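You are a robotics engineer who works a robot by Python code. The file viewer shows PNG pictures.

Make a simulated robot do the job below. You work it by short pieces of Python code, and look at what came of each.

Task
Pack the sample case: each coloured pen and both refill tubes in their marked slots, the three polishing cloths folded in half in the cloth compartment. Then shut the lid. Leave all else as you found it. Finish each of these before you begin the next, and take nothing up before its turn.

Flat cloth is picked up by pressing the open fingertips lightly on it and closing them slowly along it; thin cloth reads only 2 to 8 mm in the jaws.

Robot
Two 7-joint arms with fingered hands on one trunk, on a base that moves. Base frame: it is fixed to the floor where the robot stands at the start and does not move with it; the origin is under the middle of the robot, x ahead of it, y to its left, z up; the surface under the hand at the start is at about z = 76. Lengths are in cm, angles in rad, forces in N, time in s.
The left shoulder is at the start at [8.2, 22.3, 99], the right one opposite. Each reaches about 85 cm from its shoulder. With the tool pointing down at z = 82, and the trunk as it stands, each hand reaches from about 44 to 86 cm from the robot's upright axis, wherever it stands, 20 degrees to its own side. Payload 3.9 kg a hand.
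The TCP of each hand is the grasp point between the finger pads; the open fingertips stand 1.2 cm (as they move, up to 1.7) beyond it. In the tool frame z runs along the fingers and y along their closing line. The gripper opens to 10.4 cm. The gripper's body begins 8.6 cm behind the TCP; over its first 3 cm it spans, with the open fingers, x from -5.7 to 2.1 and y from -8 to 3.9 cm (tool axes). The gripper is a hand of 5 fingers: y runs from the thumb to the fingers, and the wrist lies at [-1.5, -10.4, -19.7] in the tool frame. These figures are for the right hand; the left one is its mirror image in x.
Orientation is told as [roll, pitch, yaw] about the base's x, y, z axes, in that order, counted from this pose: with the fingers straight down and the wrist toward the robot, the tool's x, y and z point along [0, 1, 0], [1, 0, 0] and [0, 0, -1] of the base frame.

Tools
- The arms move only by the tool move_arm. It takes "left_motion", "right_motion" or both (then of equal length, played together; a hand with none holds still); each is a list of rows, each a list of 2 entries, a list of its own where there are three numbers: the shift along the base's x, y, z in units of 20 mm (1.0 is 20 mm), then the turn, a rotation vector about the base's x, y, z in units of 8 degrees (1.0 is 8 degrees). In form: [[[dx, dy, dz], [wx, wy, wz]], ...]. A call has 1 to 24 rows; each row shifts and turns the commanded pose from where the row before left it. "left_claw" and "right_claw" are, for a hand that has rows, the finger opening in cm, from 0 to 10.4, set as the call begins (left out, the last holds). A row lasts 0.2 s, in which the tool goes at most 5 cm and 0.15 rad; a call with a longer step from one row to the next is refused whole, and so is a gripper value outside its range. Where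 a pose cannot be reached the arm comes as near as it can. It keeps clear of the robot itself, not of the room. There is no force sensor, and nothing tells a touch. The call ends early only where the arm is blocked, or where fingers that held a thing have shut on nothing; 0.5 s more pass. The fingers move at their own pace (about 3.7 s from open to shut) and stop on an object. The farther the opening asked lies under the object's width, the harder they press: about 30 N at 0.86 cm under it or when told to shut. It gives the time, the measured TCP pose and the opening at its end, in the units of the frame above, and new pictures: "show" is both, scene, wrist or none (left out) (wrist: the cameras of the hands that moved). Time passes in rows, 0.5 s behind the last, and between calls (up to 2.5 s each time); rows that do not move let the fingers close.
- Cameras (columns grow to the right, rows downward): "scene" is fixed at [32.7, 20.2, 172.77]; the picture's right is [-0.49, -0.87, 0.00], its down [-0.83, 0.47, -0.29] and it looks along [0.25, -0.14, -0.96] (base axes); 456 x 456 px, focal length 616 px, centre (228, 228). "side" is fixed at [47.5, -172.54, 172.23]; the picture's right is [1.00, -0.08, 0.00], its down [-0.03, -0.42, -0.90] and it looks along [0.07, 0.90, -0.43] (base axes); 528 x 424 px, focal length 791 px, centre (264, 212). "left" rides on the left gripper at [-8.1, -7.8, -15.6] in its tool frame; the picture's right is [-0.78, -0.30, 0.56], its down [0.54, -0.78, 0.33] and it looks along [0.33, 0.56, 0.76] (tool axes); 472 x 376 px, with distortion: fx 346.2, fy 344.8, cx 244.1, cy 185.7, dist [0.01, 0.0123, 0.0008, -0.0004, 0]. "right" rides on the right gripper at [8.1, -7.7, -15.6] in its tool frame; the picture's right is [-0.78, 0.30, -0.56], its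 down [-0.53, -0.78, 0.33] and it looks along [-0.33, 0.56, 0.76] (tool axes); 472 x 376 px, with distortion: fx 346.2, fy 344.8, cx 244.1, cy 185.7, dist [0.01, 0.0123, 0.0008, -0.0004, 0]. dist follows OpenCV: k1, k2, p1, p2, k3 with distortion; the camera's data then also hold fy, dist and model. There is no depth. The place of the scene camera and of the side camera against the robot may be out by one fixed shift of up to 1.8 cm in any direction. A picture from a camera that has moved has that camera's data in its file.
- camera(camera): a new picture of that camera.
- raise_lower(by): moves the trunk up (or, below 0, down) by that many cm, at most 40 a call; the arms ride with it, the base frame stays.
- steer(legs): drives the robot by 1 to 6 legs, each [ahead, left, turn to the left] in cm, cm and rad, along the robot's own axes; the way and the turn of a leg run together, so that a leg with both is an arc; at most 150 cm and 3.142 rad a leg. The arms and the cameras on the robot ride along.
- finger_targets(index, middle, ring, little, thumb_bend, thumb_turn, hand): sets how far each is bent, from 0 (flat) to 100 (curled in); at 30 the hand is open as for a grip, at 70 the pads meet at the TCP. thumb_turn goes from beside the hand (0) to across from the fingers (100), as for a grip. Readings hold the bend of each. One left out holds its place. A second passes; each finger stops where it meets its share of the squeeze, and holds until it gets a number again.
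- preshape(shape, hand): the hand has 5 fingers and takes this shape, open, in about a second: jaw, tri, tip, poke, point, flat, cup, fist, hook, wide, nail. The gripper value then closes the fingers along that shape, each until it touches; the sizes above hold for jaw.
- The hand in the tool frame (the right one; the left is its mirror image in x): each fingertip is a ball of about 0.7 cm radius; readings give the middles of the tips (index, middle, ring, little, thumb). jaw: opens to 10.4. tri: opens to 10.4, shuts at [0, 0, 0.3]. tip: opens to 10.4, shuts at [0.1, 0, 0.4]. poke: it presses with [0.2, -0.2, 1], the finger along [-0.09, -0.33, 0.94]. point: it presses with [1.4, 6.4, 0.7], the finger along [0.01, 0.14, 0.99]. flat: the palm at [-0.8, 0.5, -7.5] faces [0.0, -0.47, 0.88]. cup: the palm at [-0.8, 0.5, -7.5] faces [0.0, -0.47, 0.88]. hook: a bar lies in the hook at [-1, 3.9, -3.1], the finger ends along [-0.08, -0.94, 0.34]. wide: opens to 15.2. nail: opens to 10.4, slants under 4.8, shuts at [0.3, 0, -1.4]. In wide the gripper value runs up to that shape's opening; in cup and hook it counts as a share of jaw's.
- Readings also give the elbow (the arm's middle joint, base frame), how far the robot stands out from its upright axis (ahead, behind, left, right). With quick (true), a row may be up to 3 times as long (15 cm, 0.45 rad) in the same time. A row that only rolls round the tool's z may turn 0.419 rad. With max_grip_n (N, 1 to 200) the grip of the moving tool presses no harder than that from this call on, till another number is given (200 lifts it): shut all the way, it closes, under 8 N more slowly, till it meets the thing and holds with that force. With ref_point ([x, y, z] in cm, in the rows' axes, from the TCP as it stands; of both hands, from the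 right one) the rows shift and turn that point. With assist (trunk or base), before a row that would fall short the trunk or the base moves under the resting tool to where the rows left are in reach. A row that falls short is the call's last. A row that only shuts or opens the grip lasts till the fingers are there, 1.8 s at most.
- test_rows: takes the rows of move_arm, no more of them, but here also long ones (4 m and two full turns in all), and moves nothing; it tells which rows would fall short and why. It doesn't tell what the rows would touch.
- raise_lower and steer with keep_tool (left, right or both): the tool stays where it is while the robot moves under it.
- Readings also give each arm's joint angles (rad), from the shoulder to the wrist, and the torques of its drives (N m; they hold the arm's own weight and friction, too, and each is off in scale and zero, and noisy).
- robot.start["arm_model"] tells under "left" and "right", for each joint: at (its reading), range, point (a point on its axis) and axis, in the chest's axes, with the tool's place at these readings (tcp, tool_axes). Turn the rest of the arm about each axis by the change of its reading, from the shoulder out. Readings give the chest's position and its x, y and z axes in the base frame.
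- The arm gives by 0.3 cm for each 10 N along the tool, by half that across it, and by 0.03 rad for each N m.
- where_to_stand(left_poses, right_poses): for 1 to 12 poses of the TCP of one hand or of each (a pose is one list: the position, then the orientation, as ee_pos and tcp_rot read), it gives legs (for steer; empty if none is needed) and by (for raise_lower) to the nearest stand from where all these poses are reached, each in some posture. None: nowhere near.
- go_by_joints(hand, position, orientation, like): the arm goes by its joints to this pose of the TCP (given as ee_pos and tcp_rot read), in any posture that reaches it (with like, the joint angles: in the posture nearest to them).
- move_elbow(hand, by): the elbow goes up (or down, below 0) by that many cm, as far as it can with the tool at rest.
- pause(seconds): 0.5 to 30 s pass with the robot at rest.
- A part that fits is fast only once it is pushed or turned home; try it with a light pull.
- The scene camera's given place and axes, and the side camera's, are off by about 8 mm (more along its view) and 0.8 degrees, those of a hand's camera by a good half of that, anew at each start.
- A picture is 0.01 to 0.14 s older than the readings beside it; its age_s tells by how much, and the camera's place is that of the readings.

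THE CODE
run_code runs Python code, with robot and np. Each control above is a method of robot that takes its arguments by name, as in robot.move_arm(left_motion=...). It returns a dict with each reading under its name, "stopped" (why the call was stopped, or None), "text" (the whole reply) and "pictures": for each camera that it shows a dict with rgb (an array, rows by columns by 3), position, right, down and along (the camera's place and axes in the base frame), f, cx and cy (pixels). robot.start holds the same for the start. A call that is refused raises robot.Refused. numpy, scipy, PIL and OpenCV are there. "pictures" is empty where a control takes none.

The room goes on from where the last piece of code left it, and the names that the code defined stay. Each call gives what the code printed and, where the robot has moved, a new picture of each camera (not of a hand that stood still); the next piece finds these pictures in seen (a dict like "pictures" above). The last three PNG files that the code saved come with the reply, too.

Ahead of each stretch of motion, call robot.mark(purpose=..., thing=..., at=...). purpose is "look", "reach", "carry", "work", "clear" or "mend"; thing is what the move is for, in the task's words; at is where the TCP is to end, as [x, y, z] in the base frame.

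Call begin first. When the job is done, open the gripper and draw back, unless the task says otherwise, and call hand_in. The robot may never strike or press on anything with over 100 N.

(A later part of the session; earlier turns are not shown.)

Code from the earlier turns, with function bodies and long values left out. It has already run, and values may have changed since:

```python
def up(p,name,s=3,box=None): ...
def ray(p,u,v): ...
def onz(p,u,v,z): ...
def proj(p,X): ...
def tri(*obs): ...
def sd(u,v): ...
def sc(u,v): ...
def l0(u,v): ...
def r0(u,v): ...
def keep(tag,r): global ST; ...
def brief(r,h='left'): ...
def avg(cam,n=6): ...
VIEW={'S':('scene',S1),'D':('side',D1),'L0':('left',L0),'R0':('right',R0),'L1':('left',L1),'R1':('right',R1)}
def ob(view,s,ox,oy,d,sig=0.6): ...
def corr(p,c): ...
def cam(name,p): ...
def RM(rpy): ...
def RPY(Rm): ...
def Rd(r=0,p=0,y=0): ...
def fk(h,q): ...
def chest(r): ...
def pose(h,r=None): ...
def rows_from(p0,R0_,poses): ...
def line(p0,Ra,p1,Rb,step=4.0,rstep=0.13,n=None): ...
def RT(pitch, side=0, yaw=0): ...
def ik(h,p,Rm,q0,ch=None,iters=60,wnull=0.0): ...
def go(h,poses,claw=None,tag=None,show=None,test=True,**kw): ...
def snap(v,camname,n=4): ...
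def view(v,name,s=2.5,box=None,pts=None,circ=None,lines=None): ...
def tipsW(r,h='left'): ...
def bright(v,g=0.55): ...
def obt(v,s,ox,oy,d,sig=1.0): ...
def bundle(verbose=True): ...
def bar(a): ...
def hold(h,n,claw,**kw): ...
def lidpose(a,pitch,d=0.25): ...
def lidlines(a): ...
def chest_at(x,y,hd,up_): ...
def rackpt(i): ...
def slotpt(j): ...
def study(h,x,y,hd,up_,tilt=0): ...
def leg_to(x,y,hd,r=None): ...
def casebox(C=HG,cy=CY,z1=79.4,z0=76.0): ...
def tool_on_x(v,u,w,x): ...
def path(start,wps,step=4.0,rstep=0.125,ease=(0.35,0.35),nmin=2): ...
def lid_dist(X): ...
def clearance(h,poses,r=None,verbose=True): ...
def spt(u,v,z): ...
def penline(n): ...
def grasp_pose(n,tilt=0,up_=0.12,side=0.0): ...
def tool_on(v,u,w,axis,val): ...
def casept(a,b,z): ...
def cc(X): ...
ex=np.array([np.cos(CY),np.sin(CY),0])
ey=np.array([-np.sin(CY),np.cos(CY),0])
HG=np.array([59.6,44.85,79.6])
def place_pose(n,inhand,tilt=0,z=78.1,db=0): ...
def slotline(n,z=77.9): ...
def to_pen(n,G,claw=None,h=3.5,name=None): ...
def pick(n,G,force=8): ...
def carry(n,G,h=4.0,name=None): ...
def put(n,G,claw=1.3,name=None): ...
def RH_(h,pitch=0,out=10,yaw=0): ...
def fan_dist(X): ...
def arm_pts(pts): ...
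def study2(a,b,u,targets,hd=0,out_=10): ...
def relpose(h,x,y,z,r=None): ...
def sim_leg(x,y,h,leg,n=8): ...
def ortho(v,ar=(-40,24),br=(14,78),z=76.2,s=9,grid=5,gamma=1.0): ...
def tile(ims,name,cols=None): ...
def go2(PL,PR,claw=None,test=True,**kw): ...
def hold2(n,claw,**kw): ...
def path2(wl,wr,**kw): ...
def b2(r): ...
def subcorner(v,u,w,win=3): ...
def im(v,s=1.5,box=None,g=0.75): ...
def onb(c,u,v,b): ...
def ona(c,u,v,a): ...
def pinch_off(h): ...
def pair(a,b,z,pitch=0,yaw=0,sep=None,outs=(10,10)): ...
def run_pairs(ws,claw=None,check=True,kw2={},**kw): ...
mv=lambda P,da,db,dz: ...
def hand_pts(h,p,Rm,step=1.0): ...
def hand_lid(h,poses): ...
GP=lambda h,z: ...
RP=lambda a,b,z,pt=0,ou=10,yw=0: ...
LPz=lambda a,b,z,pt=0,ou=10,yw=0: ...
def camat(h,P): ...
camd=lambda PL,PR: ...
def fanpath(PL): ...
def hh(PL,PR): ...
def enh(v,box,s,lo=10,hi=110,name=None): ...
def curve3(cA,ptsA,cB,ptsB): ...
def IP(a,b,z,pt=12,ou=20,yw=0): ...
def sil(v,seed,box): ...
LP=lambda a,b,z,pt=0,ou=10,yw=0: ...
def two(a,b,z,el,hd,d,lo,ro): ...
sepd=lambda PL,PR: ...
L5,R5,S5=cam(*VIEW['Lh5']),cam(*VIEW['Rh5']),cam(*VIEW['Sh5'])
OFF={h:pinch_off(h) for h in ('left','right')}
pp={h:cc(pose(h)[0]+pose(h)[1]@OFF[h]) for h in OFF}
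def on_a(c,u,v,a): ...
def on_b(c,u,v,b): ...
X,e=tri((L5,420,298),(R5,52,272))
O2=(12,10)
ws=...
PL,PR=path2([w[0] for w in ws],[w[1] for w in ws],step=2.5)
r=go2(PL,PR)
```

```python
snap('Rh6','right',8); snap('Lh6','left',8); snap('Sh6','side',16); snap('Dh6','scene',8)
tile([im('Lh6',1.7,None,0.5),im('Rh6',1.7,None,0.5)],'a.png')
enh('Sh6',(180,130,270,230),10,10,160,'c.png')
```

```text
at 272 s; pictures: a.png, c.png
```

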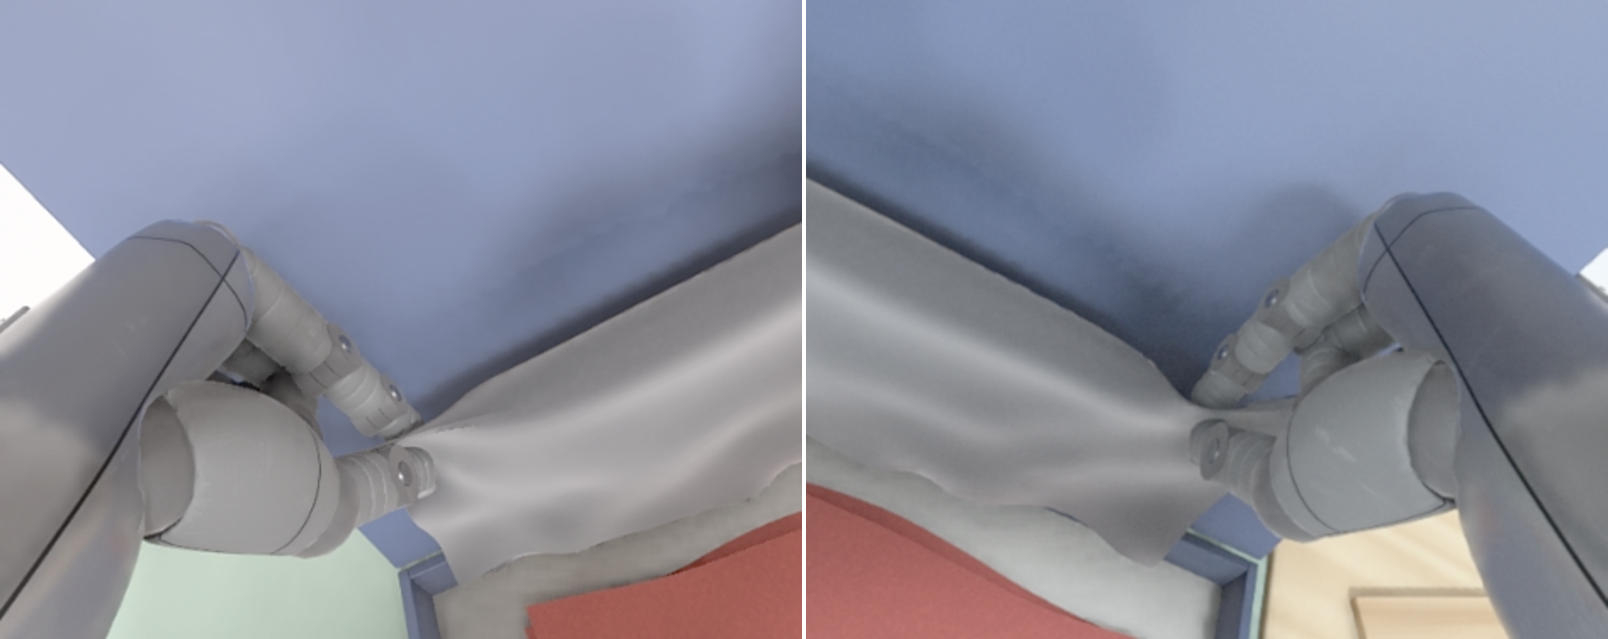

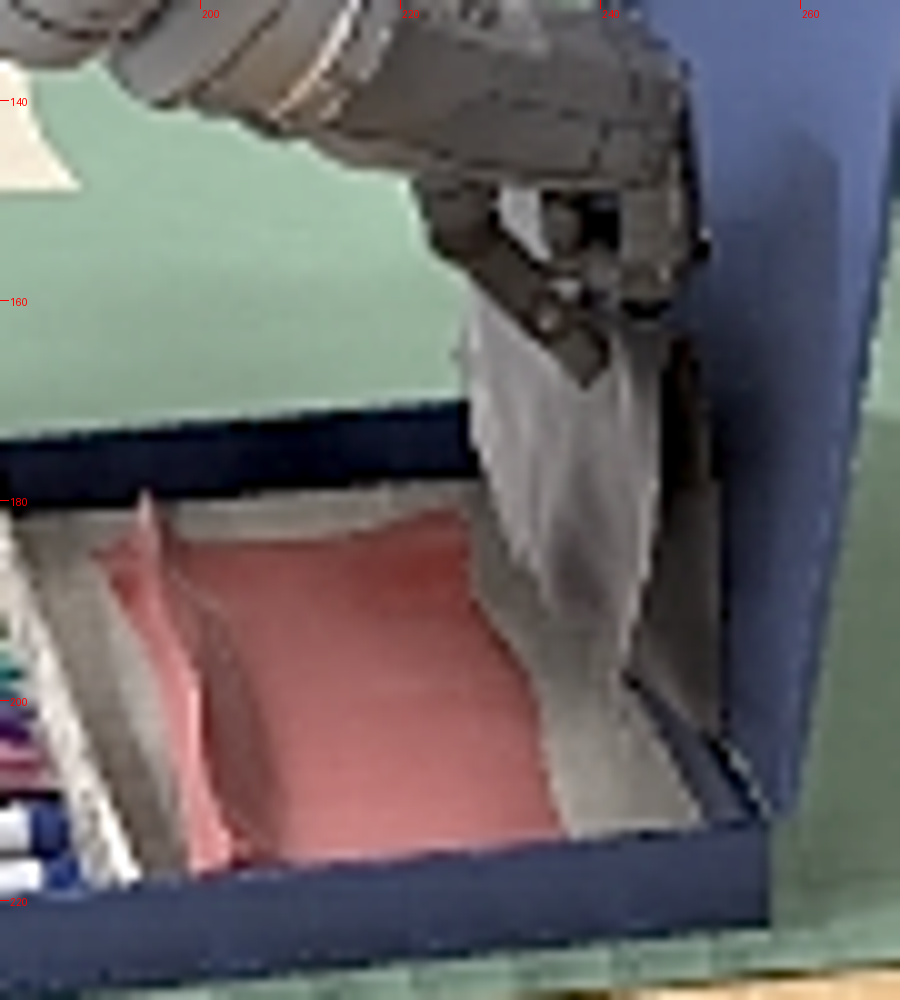

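```python
S6=cam(*VIEW['Sh6']); L6,R6=cam(*VIEW['Lh6']),cam(*VIEW['Rh6'])
for nm,(u,v) in dict(far=(251.8,203.5),near=(242,199),fartop=(249.5,165)).items(): print(nm,[on_b(S6,u,v,b) for b in (-13,-12,-11)])
X,e=tri((R6,207,332),(S6,242,199)); print('NR',cc(X),e)
print('NL',[on_a(L6,270,345,a) for a in (-5,-4,-3)])
```

```text
far [[-0.9, -13.0, 80.4], [-0.7, -12.0, 79.9], [-0.4, -11.0, 79.5]]
near [[-3.7, -13.0, 82.0], [-3.5, -12.0, 81.6], [-3.3, -11.0, 81.2]]
fartop [[-1.5, -13.0, 92.1], [-1.3, -12.0, 91.7], [-1.0, -11.0, 91.3]]
NR [ -3.44 -11.48  81.34] [0.05, 0.05]
NL [[-5.0, 11.8, 85.1], [-4.0, 12.5, 83.1], [-3.0, 13.2, 81.1]]
at 272 s; pictures: none, as the robot has not moved
```

```python
ws=[pair(a,0.6,z,pt,0,19.3,O2) for a,z,pt in ((-4.4,90.2,-17),(-4.3,88.9,-19),(-3.5,87.4,-22),(-3.6,86.0,-23),(-5.8,83.6,-23),(-9.6,80.9,-22),(-13.2,79.1,-20))]
PL,PR=path2([w[0] for w in ws],[w[1] for w in ws],step=1.15)
print(len(PL),min(hh(PL,PR)),hand_lid('left',PL),hand_lid('right',PR).min()); clearance('left',PL); clearance('right',PR)
assert hand_lid('left',PL).min()>0.9
robot.mark(purpose='carry',thing='grey polishing cloth',at=[float(x) for x in PL[-1][0]])
r=go2(PL,PR); b2(r)
snap('Rh7','right',8); snap('Lh7','left',8); snap('Sh7','side',16); snap('Dh7','scene',8)
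tile([im('Lh7',1.7,None,0.6),im('Rh7',1.7,None,0.6)],'a.png')
tile([ortho('Lh7',(-22,3),(-19,19),77.3,s=18,gamma=0.6),ortho('Rh7',(-22,3),(-19,19),77.3,s=18,gamma=0.6)],'b.png')
enh('Sh7',(170,150,270,230),10,10,160,'c.png')
```

```text
17 4.1 [1.7 2.4 2.2 1.7 1.3 1.3 1.7 2.5 3.2 4.  4.8 5.6 6.5 7.4 8.3 9.1 9.6] 1.2
rows 17 min arm-lid 2.1 at 0 tcp-lid 4.5 lowest arm z 88.3 ik err 0.02
rows 17 min arm-lid 2.1 at 4 tcp-lid 4.5 lowest arm z 88.3 ik err 0.02
left [-13.08  10.44  79.6 ] [-0.211, -0.358, 0.157] w 0.0 tips [-0.27, 0.33, 0.4] [0.12, -0.92, 0.4] elbow [-34.23  45.8   98.5 ]
right [-13.13  -9.27  79.47] [0.173, -0.347, 0.157] w 0.45 tips [0.46, 0.46, 0.27] [-0.09, -0.92, 0.19] elbow [-51.35 -26.73 110.9 ]
t 276.3 fan 13.5 chest z 119.0
at 276 s; pictures: scene, right, left, side, a.png, b.png, c.png
```

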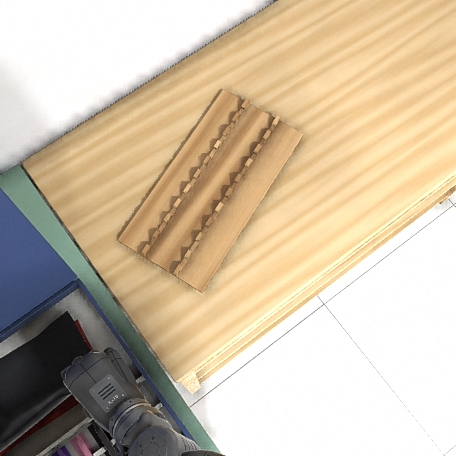

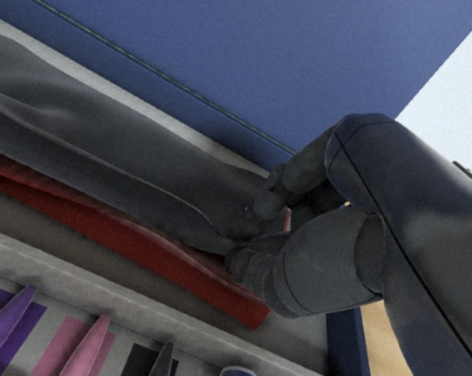

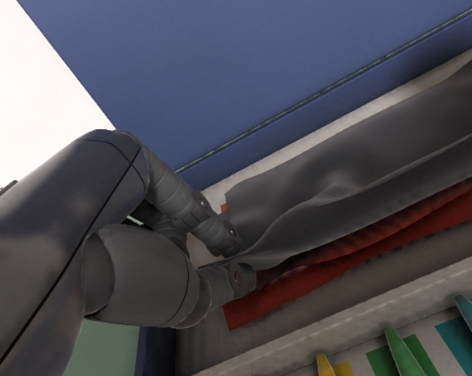

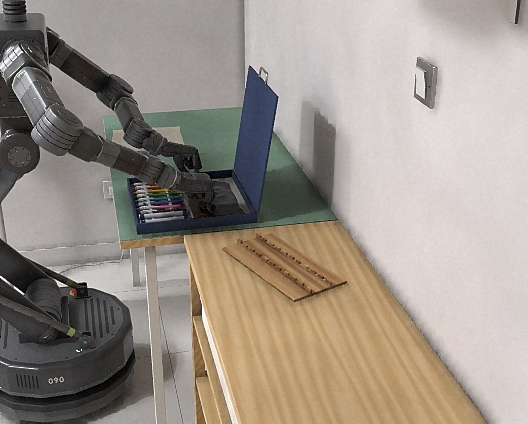

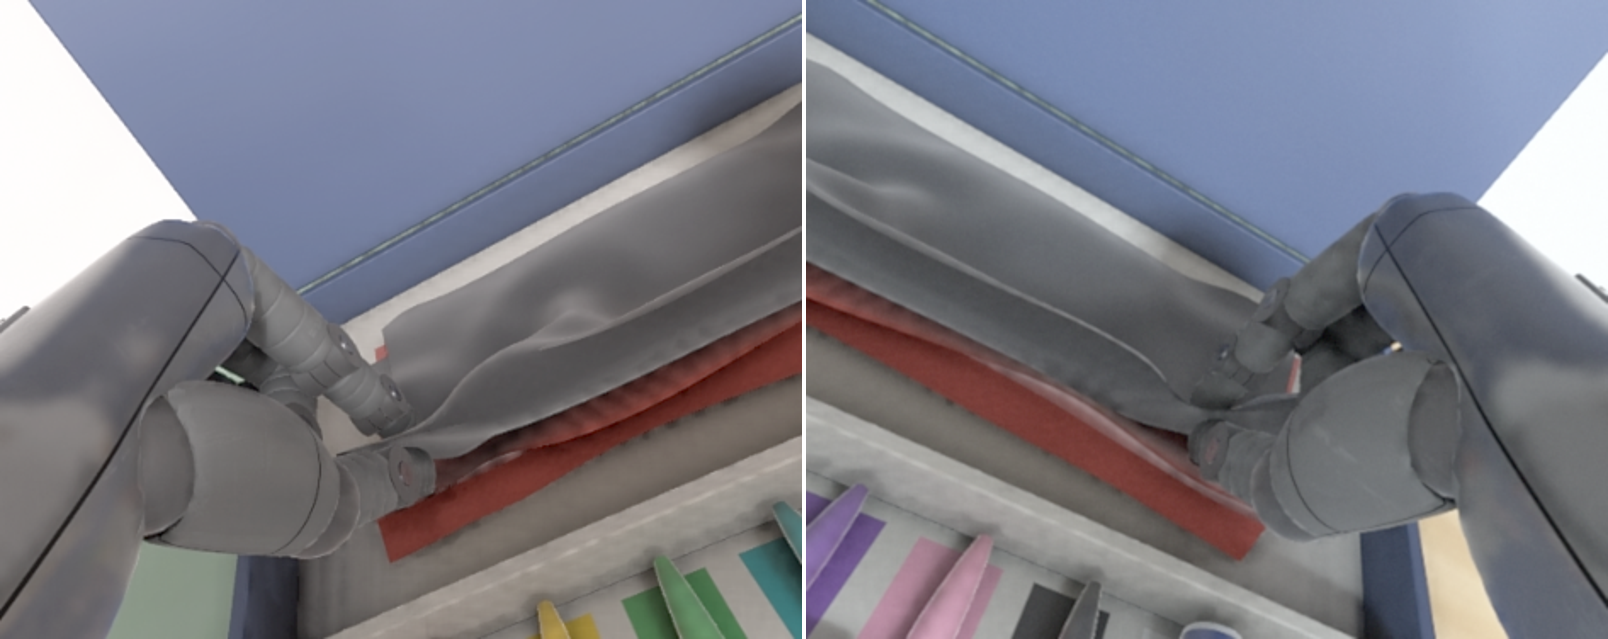

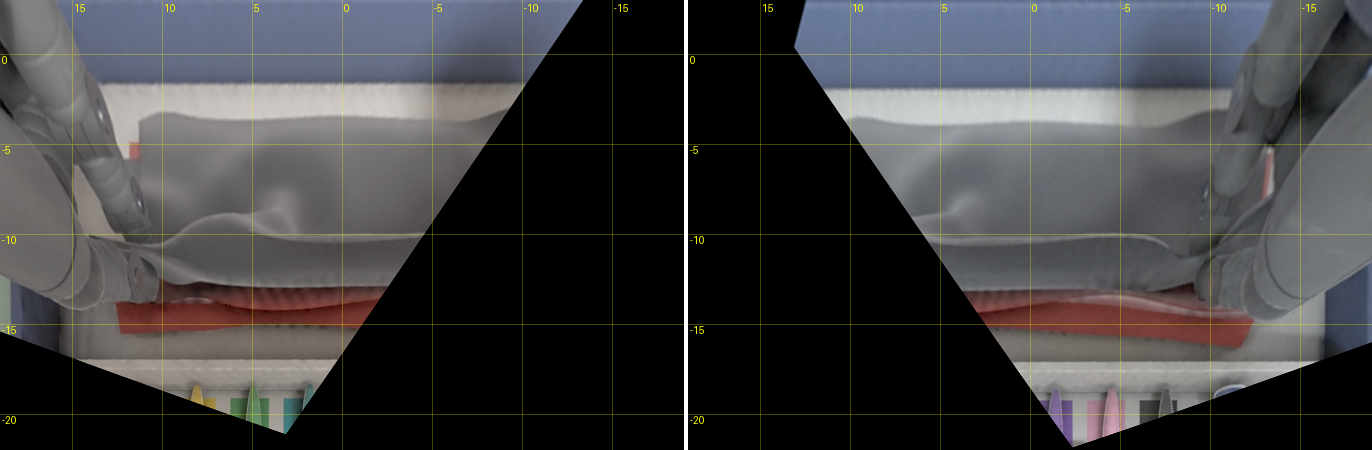

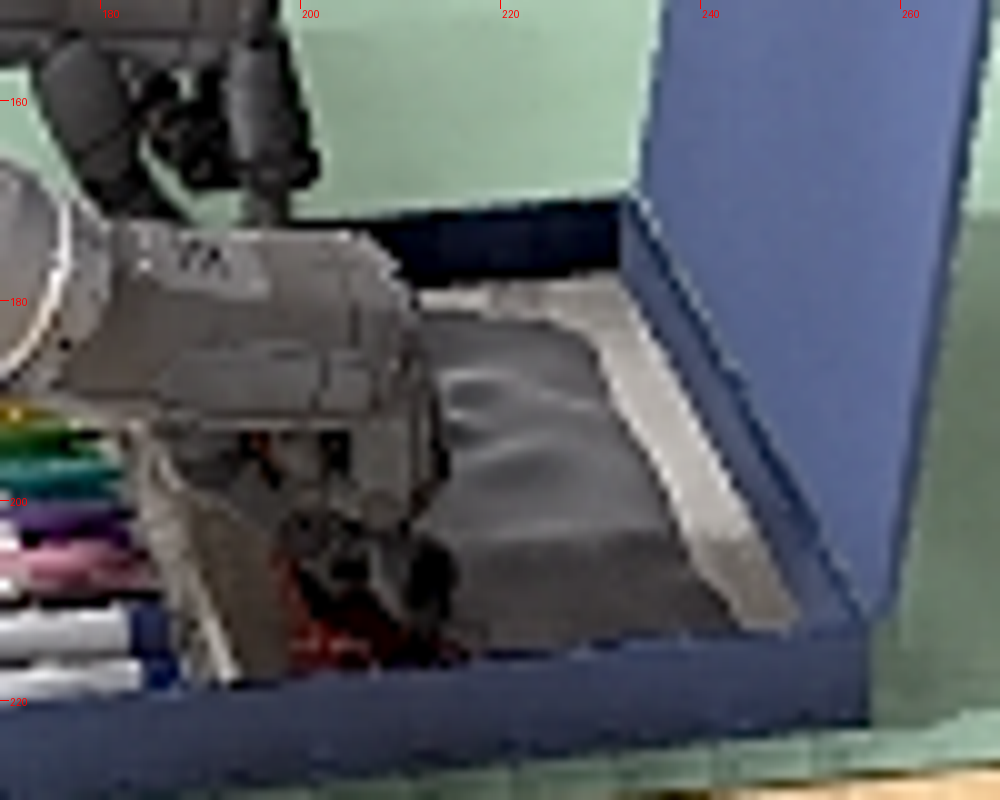

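```python
snap('Dh7','scene',32); snap('Lh7','left',24); snap('Rh7','right',24)
enh('Dh7',(0,290,130,456),7,0,90,'a.png'); enh('Lh7',(190,50,472,340),4,20,110,'b.png'); enh('Rh7',(0,20,320,330),3.6,20,110,'c.png')
```

```text
at 276 s; pictures: a.png, b.png, c.png
```

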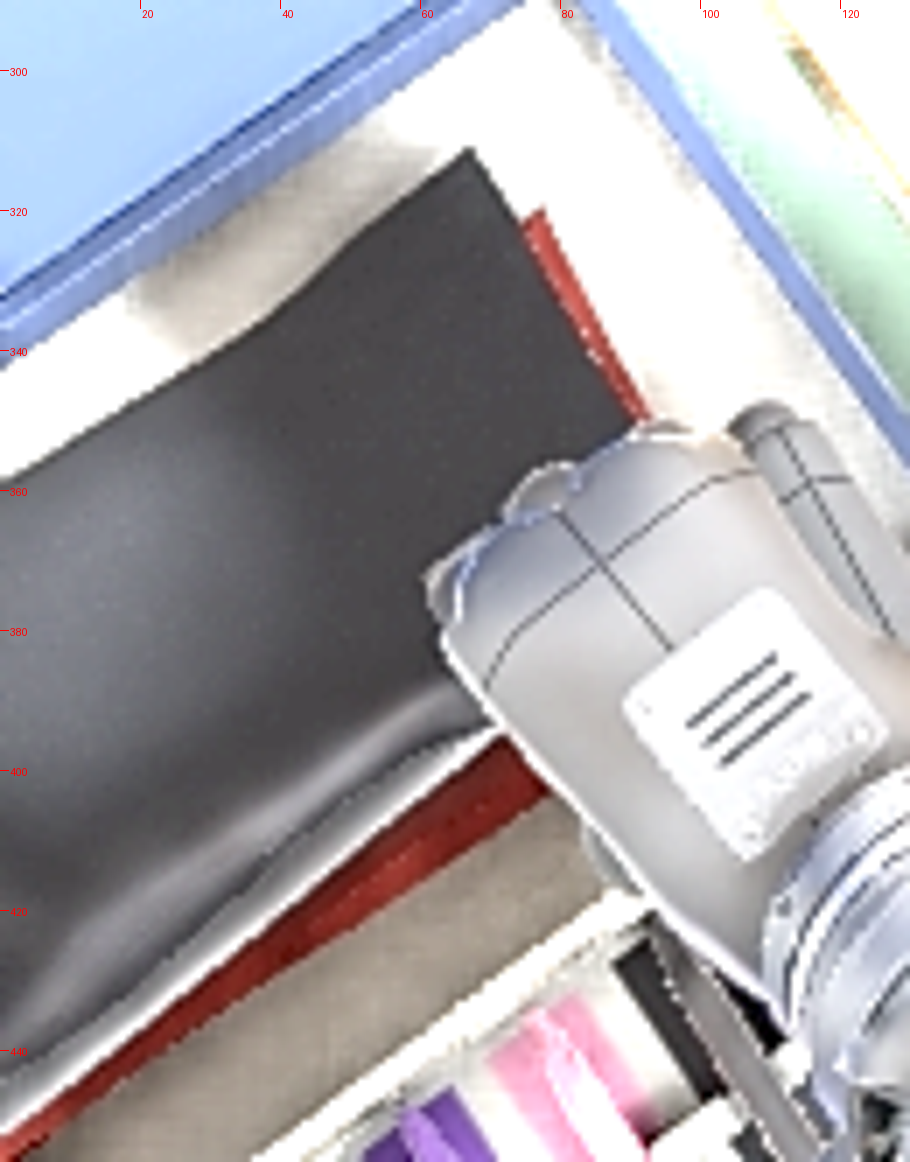

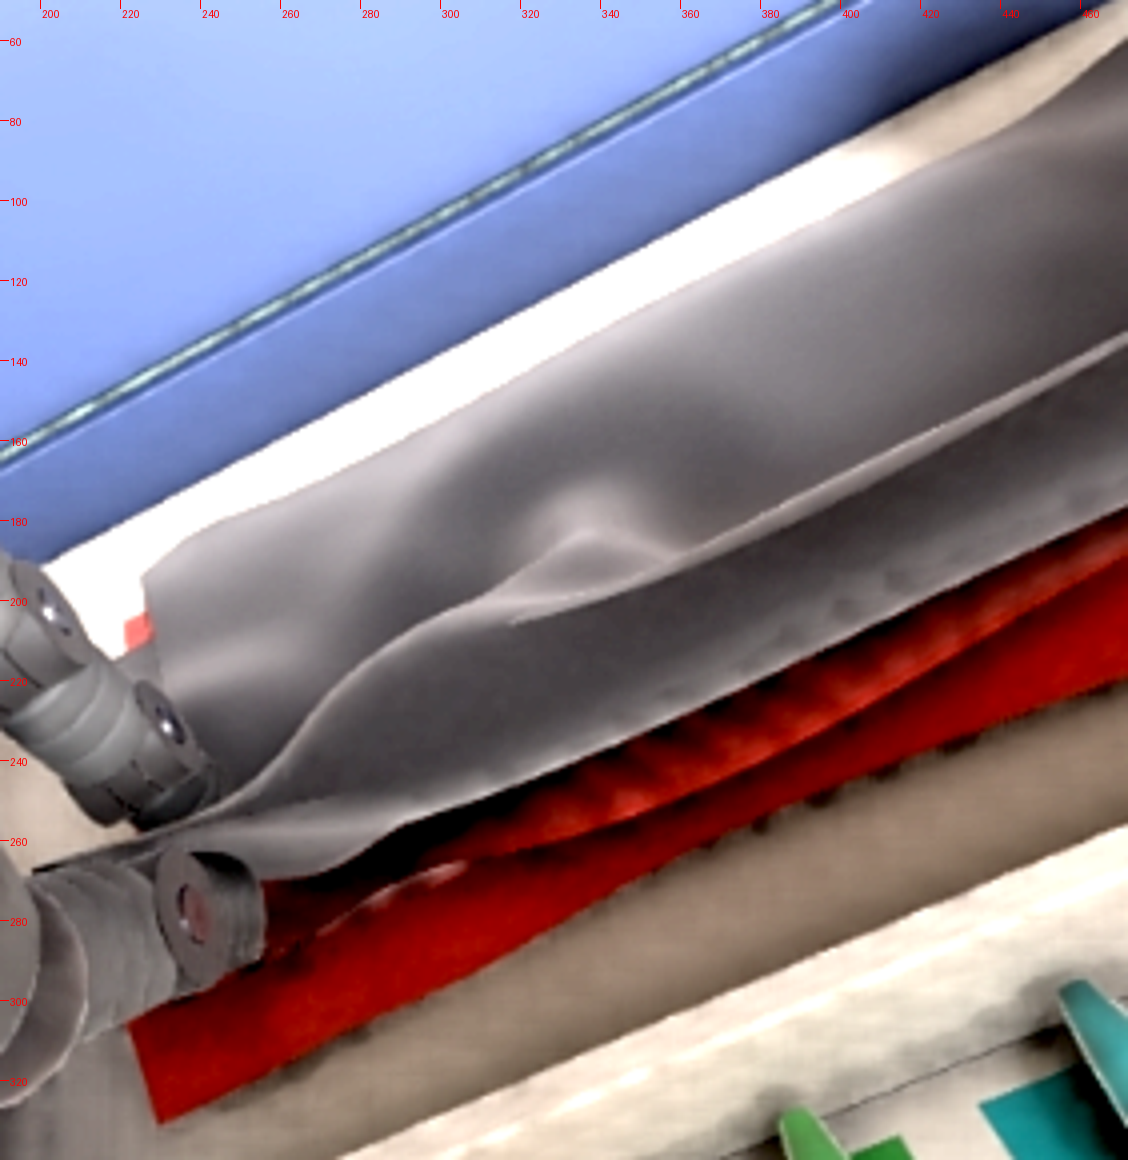

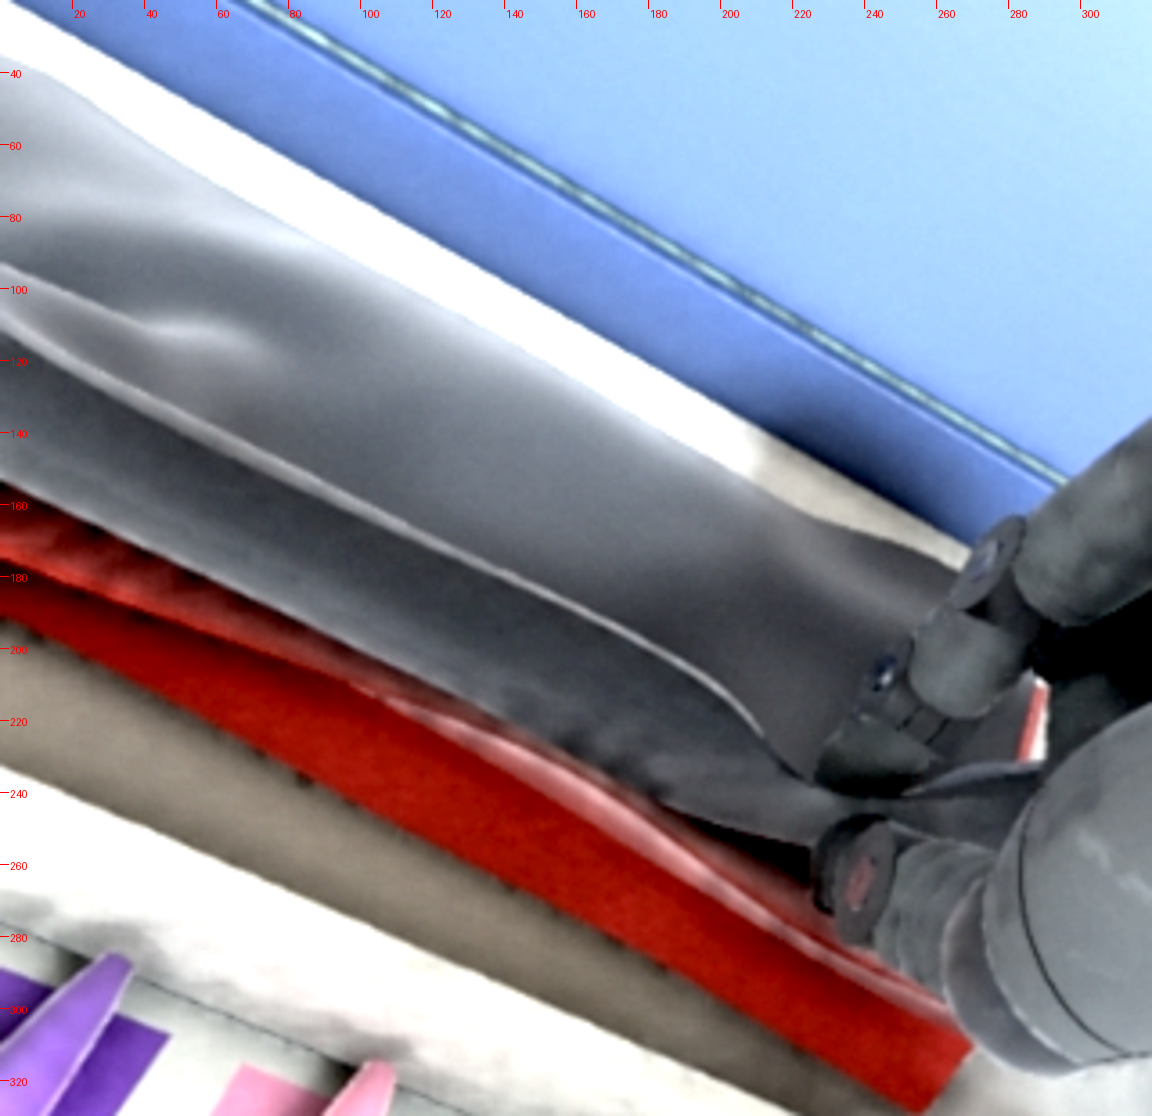

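```python
ws=[pair(a,0.6,z,pt,0,19.3,O2) for a,z,pt in ((-13.2,79.3,-17),(-13.3,79.6,-12),(-14.3,79.9,-5),(-16,80.3,-1),(-18,81.3,0),(-19.5,84,-2),(-20,88.5,-6))]
PL,PR=path2([w[0] for w in ws],[w[1] for w in ws],step=1.1,rstep=0.05,ease=(0.3,0.5))
tp=np.array([[0,1.85,0.35],[0,-2.0,0.3]])
print(len(PL)); print(np.round([[cc(x)[[0,2]] for x in p+tp@Rm.T] for p,Rm in PR],1).reshape(-1,4).tolist())
robot.mark(purpose='clear',thing='grey polishing cloth',at=[float(x) for x in PL[-1][0]])
r=go2(PL,PR,claw=2.5); b2(r)
snap('Rh8','right',8); snap('Lh8','left',8); snap('Sh8','side',16); snap('Dh8','scene',8)
tile([im('Lh8',1.7,None,0.6),im('Rh8',1.7,None,0.6)],'a.png')
tile([ortho('Lh8',(-22,3),(-19,19),77.5,s=18,gamma=0.6),ortho('Rh8',(-22,3),(-19,19),77.5,s=18,gamma=0.6)],'b.png')
enh('Sh8',(170,160,270,230),12,10,160,'c.png')
```

```text
18
[[-11.2, 79.8, -14.9, 78.6], [-11.2, 79.8, -14.9, 78.7], [-11.2, 79.8, -14.9, 79.0], [-11.3, 79.9, -15.1, 79.2], [-11.6, 79.9, -15.4, 79.4], [-12.1, 79.9, -15.9, 79.6], [-12.9, 80.0, -16.7, 79.8], [-13.9, 80.2, -17.7, 80.2], [-14.8, 80.5, -18.7, 80.5], [-15.8, 81.0, -19.6, 81.1], [-16.5, 81.8, -20.3, 81.8], [-17.0, 82.7, -20.8, 82.7], [-17.4, 83.7, -21.2, 83.6], [-17.6, 84.7, -21.4, 84.6], [-17.7, 85.8, -21.6, 85.6], [-17.8, 86.8, -21.7, 86.6], [-17.9, 87.9, -21.7, 87.5], [-17.9, 88.6, -21.7, 88.2]]
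left [-19.79  10.38  88.95] [-0.21, -0.099, 0.157] w 2.59 tips [0.06, 2.06, 0.35] [-0.01, -2.05, 0.33] elbow [-31.03  46.21 103.  ]
right [-19.78  -9.31  88.73] [0.173, -0.105, 0.154] w 2.87 tips [0.01, 1.97, 0.28] [0.06, -2.1, 0.31] elbow [-56.3  -28.58 118.  ]
t 280.5 fan 13.5 chest z 118.98
at 281 s; pictures: scene, right, left, side, a.png, b.png, c.png
```

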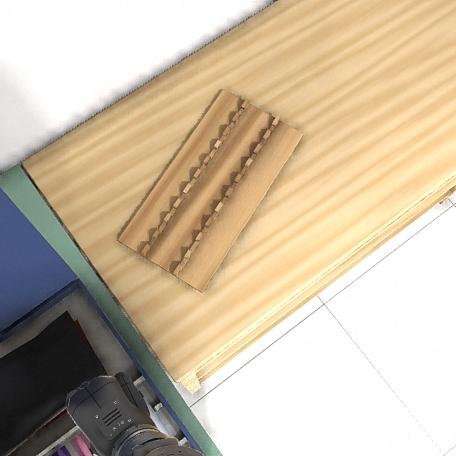

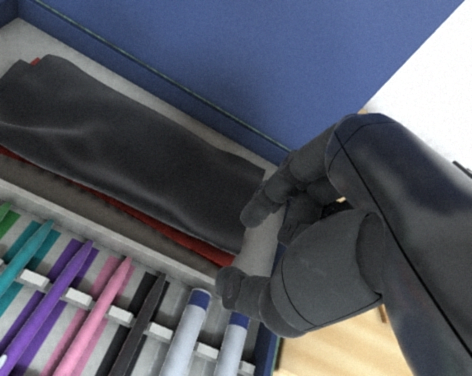

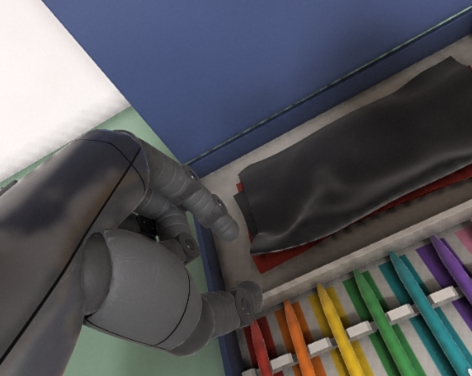

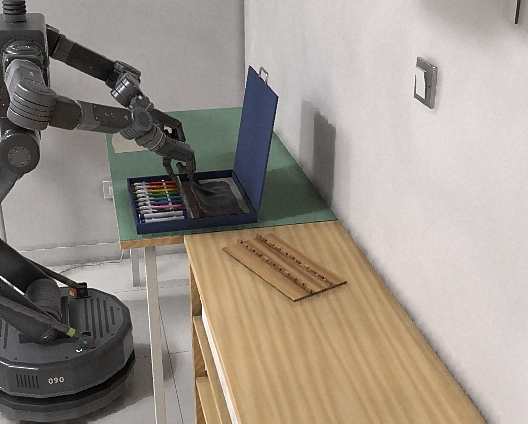

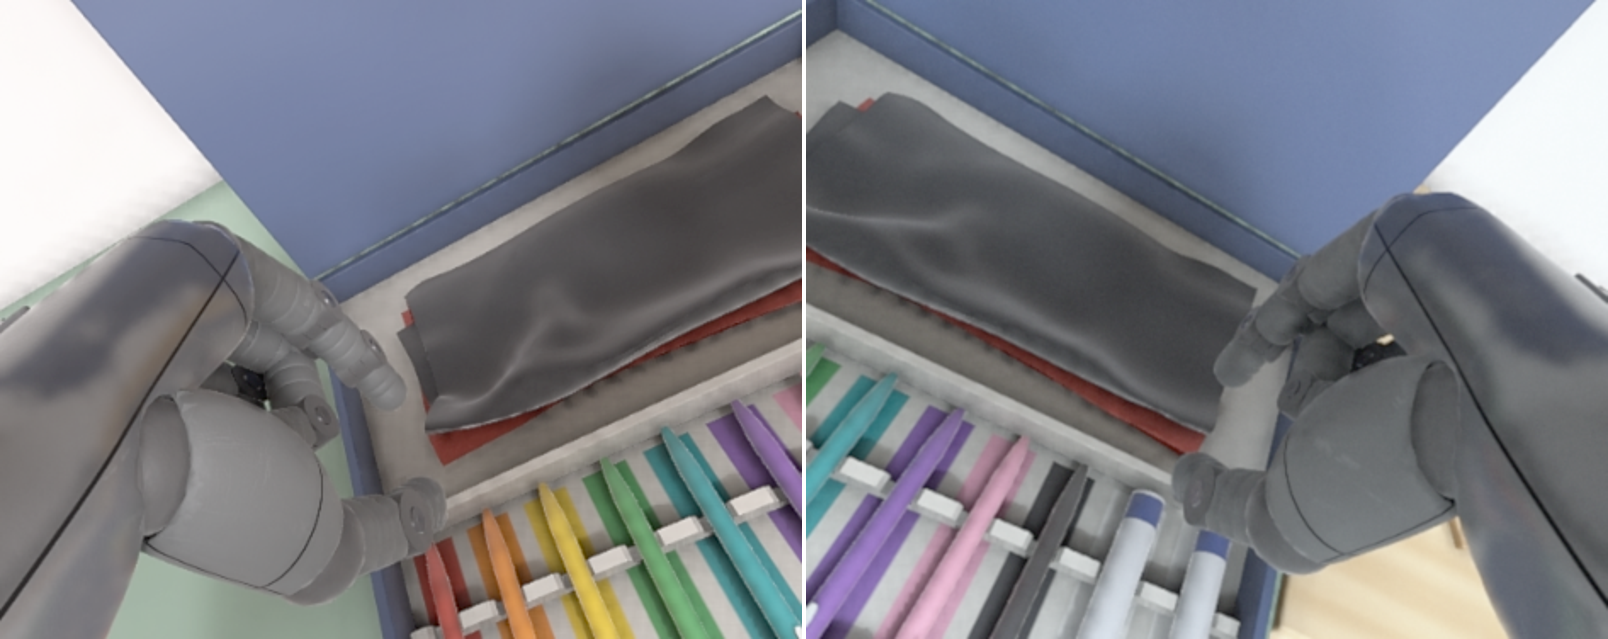

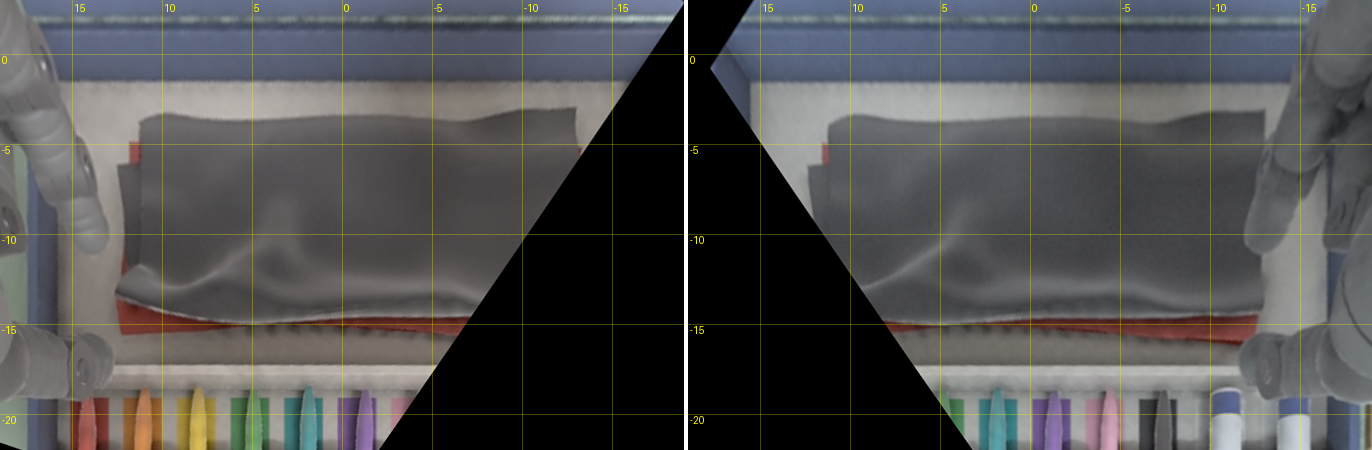

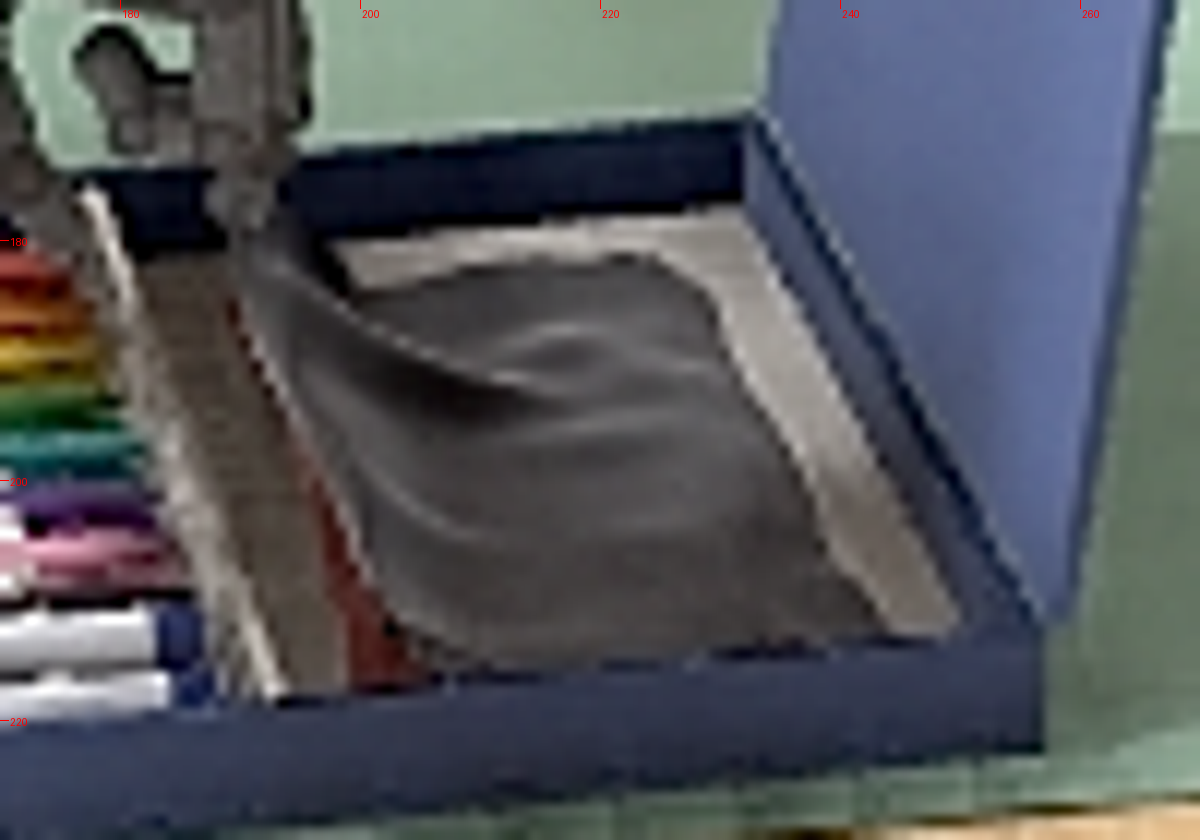

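```python
snap('Lh8','left',24); snap('Rh8','right',24)
tile([enh('Lh8',(215,140,305,280),7,10,130),enh('Rh8',(0,35,90,175),7,10,130)],'a.png')
L8,R8,S8=cam(*VIEW['Lh8']),cam(*VIEW['Rh8']),cam(*VIEW['Sh8'])
for nm,obs in dict(NL=[(L8,234.5,196),(R8,21,59.5)],FL=[(L8,238.5,176),(R8,41.5,59)],redc=[(L8,237,184),(R8,35,57.5)],foldL=[(L8,251,253),(S8,191.5,178)],FR=[(L8,451,56.5),(R8,266,170)]).items():
    X,e=tri(*obs); print(nm,cc(X),e)
print('fold edge'); Pp=casept(-13,0,79)
C=curve3(L8,[(330,236),(360,219),(400,198),(440,177),(470,164)],R8,[(0,145),(40,168),(80,184),(120,201),(160,222),(200,240),(238,255)])
```

```text
NL [-5.87 12.51 77.14] [0.03, 0.03]
FL [-4.82 11.13 77.96] [0.34, 0.34]
redc [-5.01 11.72 77.52] [0.09, 0.09]
foldL [-14.36  12.03  79.46] [0.02, 0.02]
FR [ -2.66 -13.21  77.12] [0.0, 0.0]
fold edge
(330, 236) [-15.12   5.45  77.6 ] [0.0, 0.0] 6.0
(360, 219) [-13.9    2.42  75.74] [0.0, 0.0] 4.2
(400, 198) [-14.66  -1.07  77.52] [0.0, 0.0] 2.5
(440, 177) [-6.88 -9.53 63.44] [0.0, 0.0] 19.2
(470, 164) [-12.37  -8.77  73.43] [0.0, 0.0] 10.4
at 281 s; pictures: a.png
```

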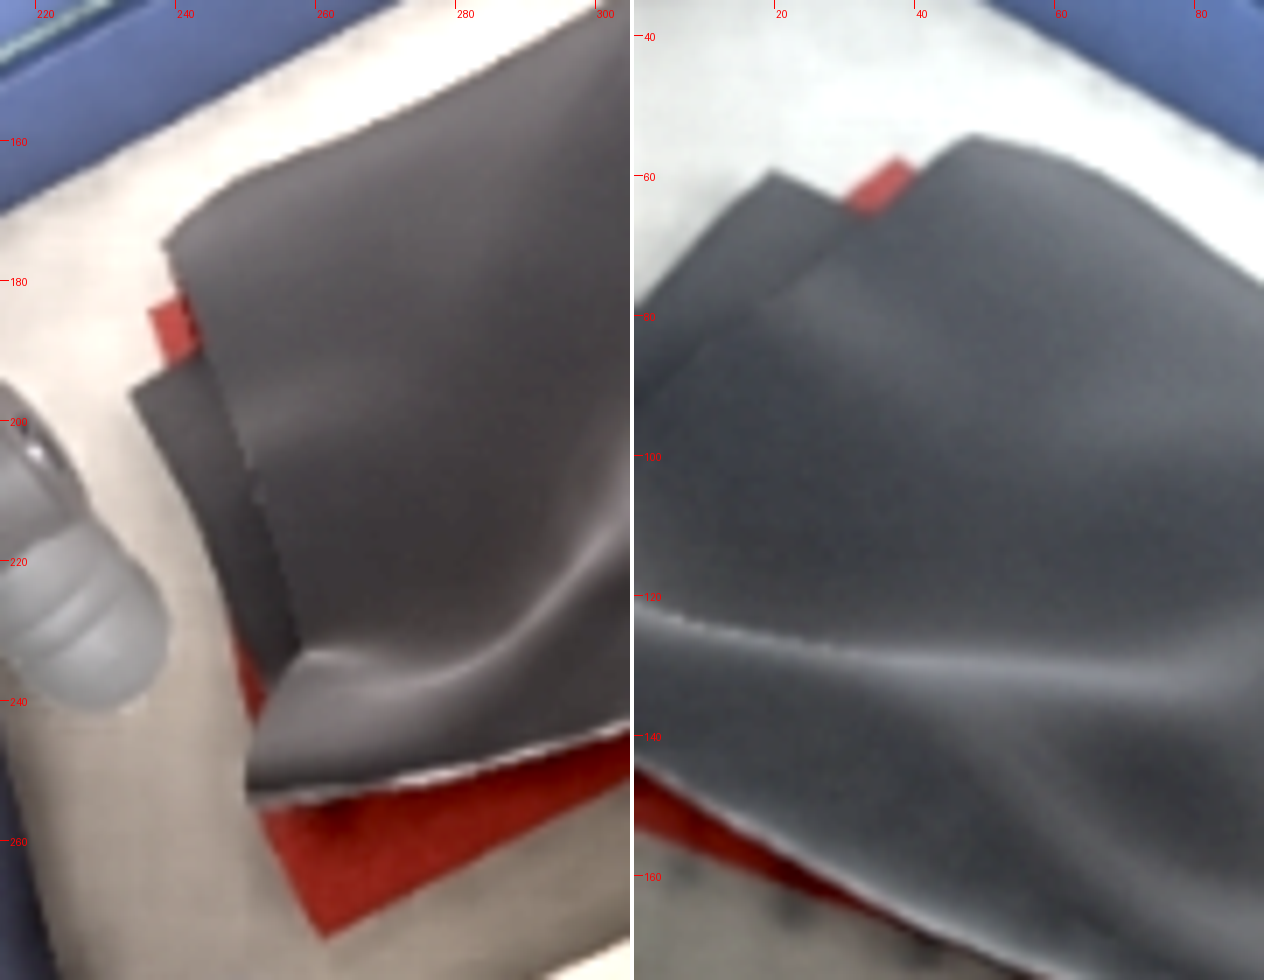

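```python
X,e=tri((L8,238.5,175),(R8,48,54)); print(cc(X),e)
Rm=RH_('left',-3,4,-19); mid=casept(-6.75,11.35,77.85); Tc=mid-Rm@np.array([0,-0.05,0.35])
tp=np.array([[0,2.3,0.36],[0,-2.4,0.34]]); print(np.round([cc(x) for x in Tc+tp@Rm.T],2))
up=lambda dz,da=0:(Tc+[0,0,dz]+da*ex,Rm)
PL=path(pose('left'),[(up(5,-2.5)[0],RH_('left',-5,7,-14)),up(1.2)],step=2.2,ease=(0.4,0.35))+[up(0.6),up(0.2),up(0)]
print(len(PL),hand_lid('left',PL),hh(PL,[pose('right')]*len(PL)))
robot.mark(purpose='mend',thing='grey polishing cloth',at=[float(x) for x in Tc])
r=go('left',PL,claw=3.2); b2(r); print(np.round([cc(x) for x in tipsW(r)[[0,4]]],2), 'dz',pose('left')[0][2]-Tc[2])
snap('Lh9','left',12); snap('Rh9','right',12)
tile([enh('Lh9',(170,170,330,350),5,10,130),enh('Rh9',(0,0,120,150),6,10,130)],'a.png')
```

```text
[-3.84 11.25 77.49] [0.04, 0.04]
[[-4.53 10.59 77.96]
 [-8.97 12.11 77.74]]
12 [15.6 13.7 11.6  9.6  7.7  5.9  4.2  3.   2.4  2.3  2.2  2.2] [4.5, 5.2, 6.2, 7.4, 8.8, 10.2, 11.6, 12.9, 12.9, 12.9, 12.9, 12.9]
left [-6.69 11.33 78.25] [-0.072, -0.051, -0.178] w 3.11 tips [0.02, 2.4, 0.43] [0.04, -2.43, 0.22] elbow [-30.97  43.97 103.8 ]
right [-19.76  -9.3   88.73] [0.173, -0.105, 0.154] w 2.87 tips [0.01, 1.97, 0.28] [0.06, -2.1, 0.31] elbow [-56.3  -28.58 118.  ]
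t 283.2 fan 13.5 chest z 119.02
[[-4.41 10.53 77.94]
 [-8.96 12.14 77.9 ]] dz 0.04871427899826131
at 283 s; pictures: scene, left, side, a.png
```

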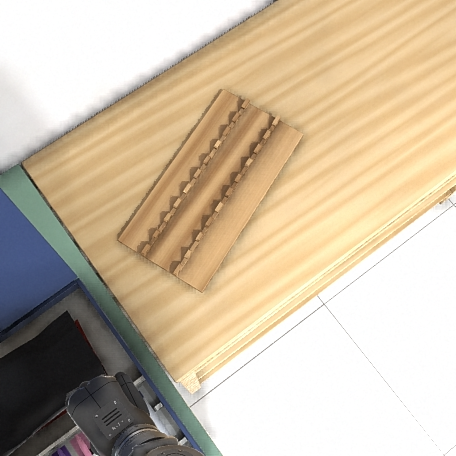

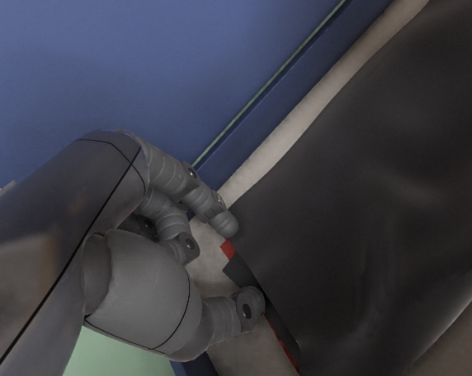

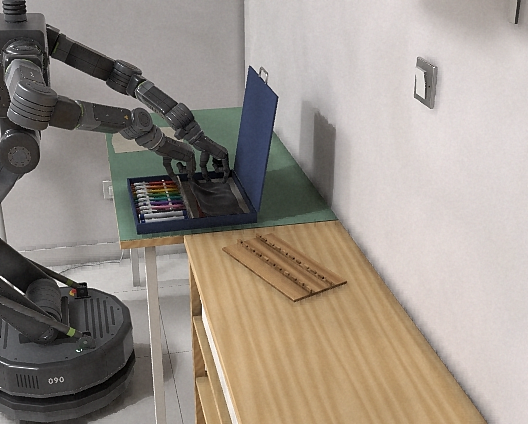

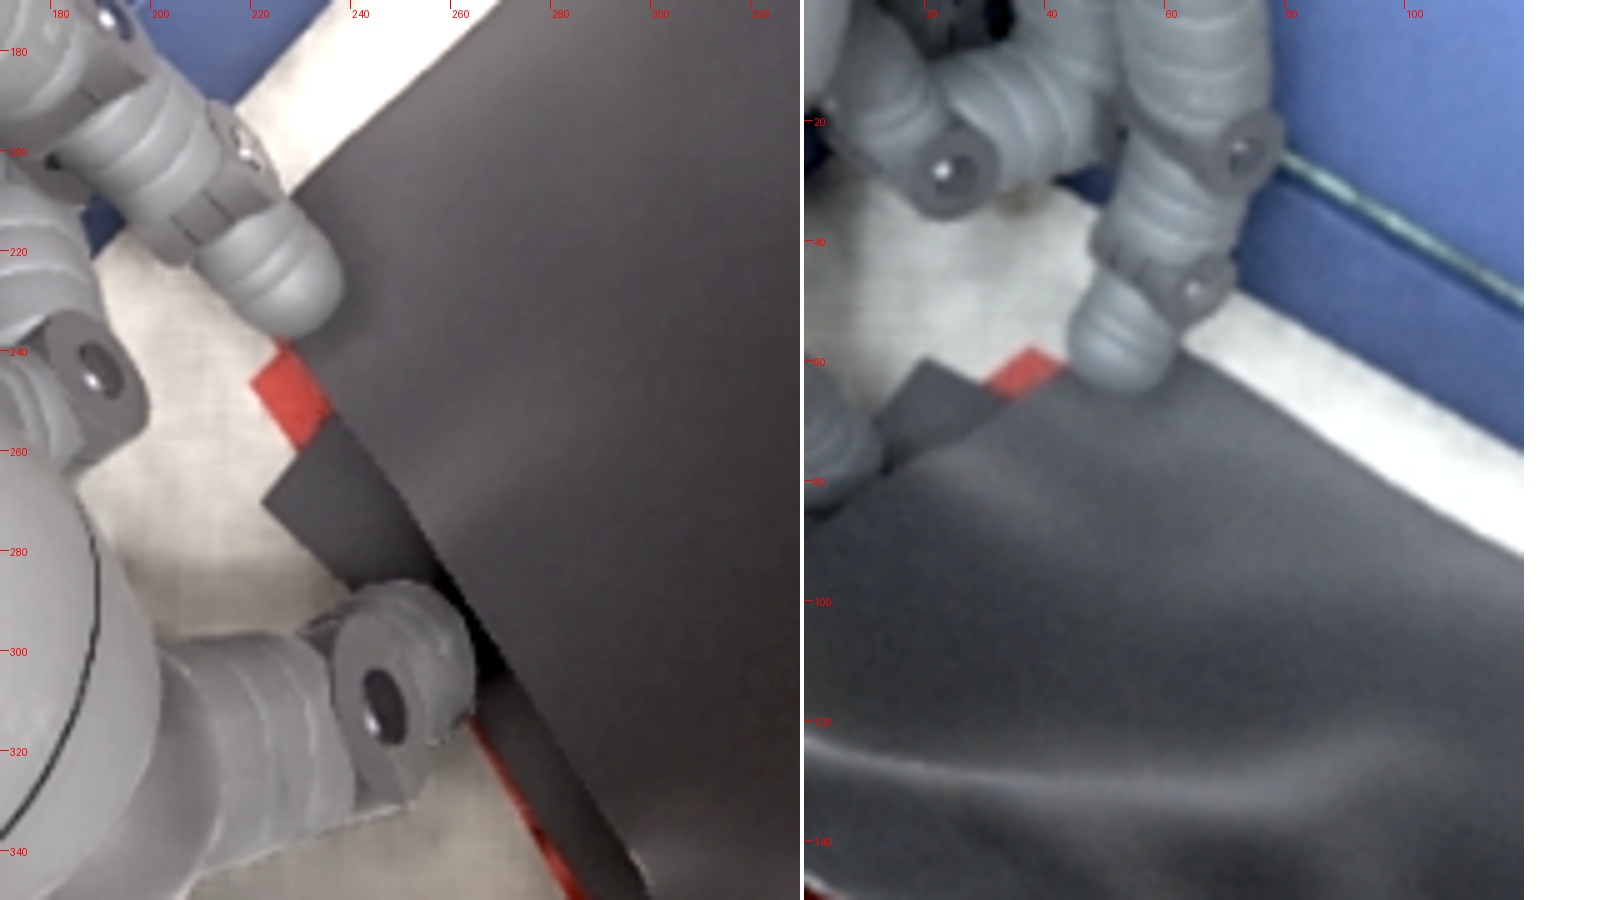

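```python
Rm=RH_('left',-4,4,-15); Tc=casept(-6.65,11.12,77.95)
PL=line(*pose('left'),Tc+[0,0,0.25],Rm,step=1)+[(Tc,Rm)]
robot.mark(purpose='mend',thing='grey polishing cloth',at=[float(x) for x in Tc])
r=go('left',PL); print(np.round([cc(x) for x in tipsW(r)[[0,4]]],2), 'dz',pose('left')[0][2]-Tc[2])
r=hold('left',1,1.3); print(np.round([cc(x) for x in tipsW(r)[[0,4]]],2),r['left_grip_width'])
snap('Li0','left',12); snap('Ri0','right',12)
tile([enh('Li0',(170,170,330,350),5,10,130),enh('Ri0',(0,0,120,150),6,10,130)],'a.png')
```

```text
[[-4.35 10.48 77.98]
 [-8.83 11.8  77.77]] dz 0.28999999999999204
[[-6.31 10.76 77.97]
 [-7.3  11.12 78.05]] 1.15
at 286 s; pictures: scene, left, side, a.png
```

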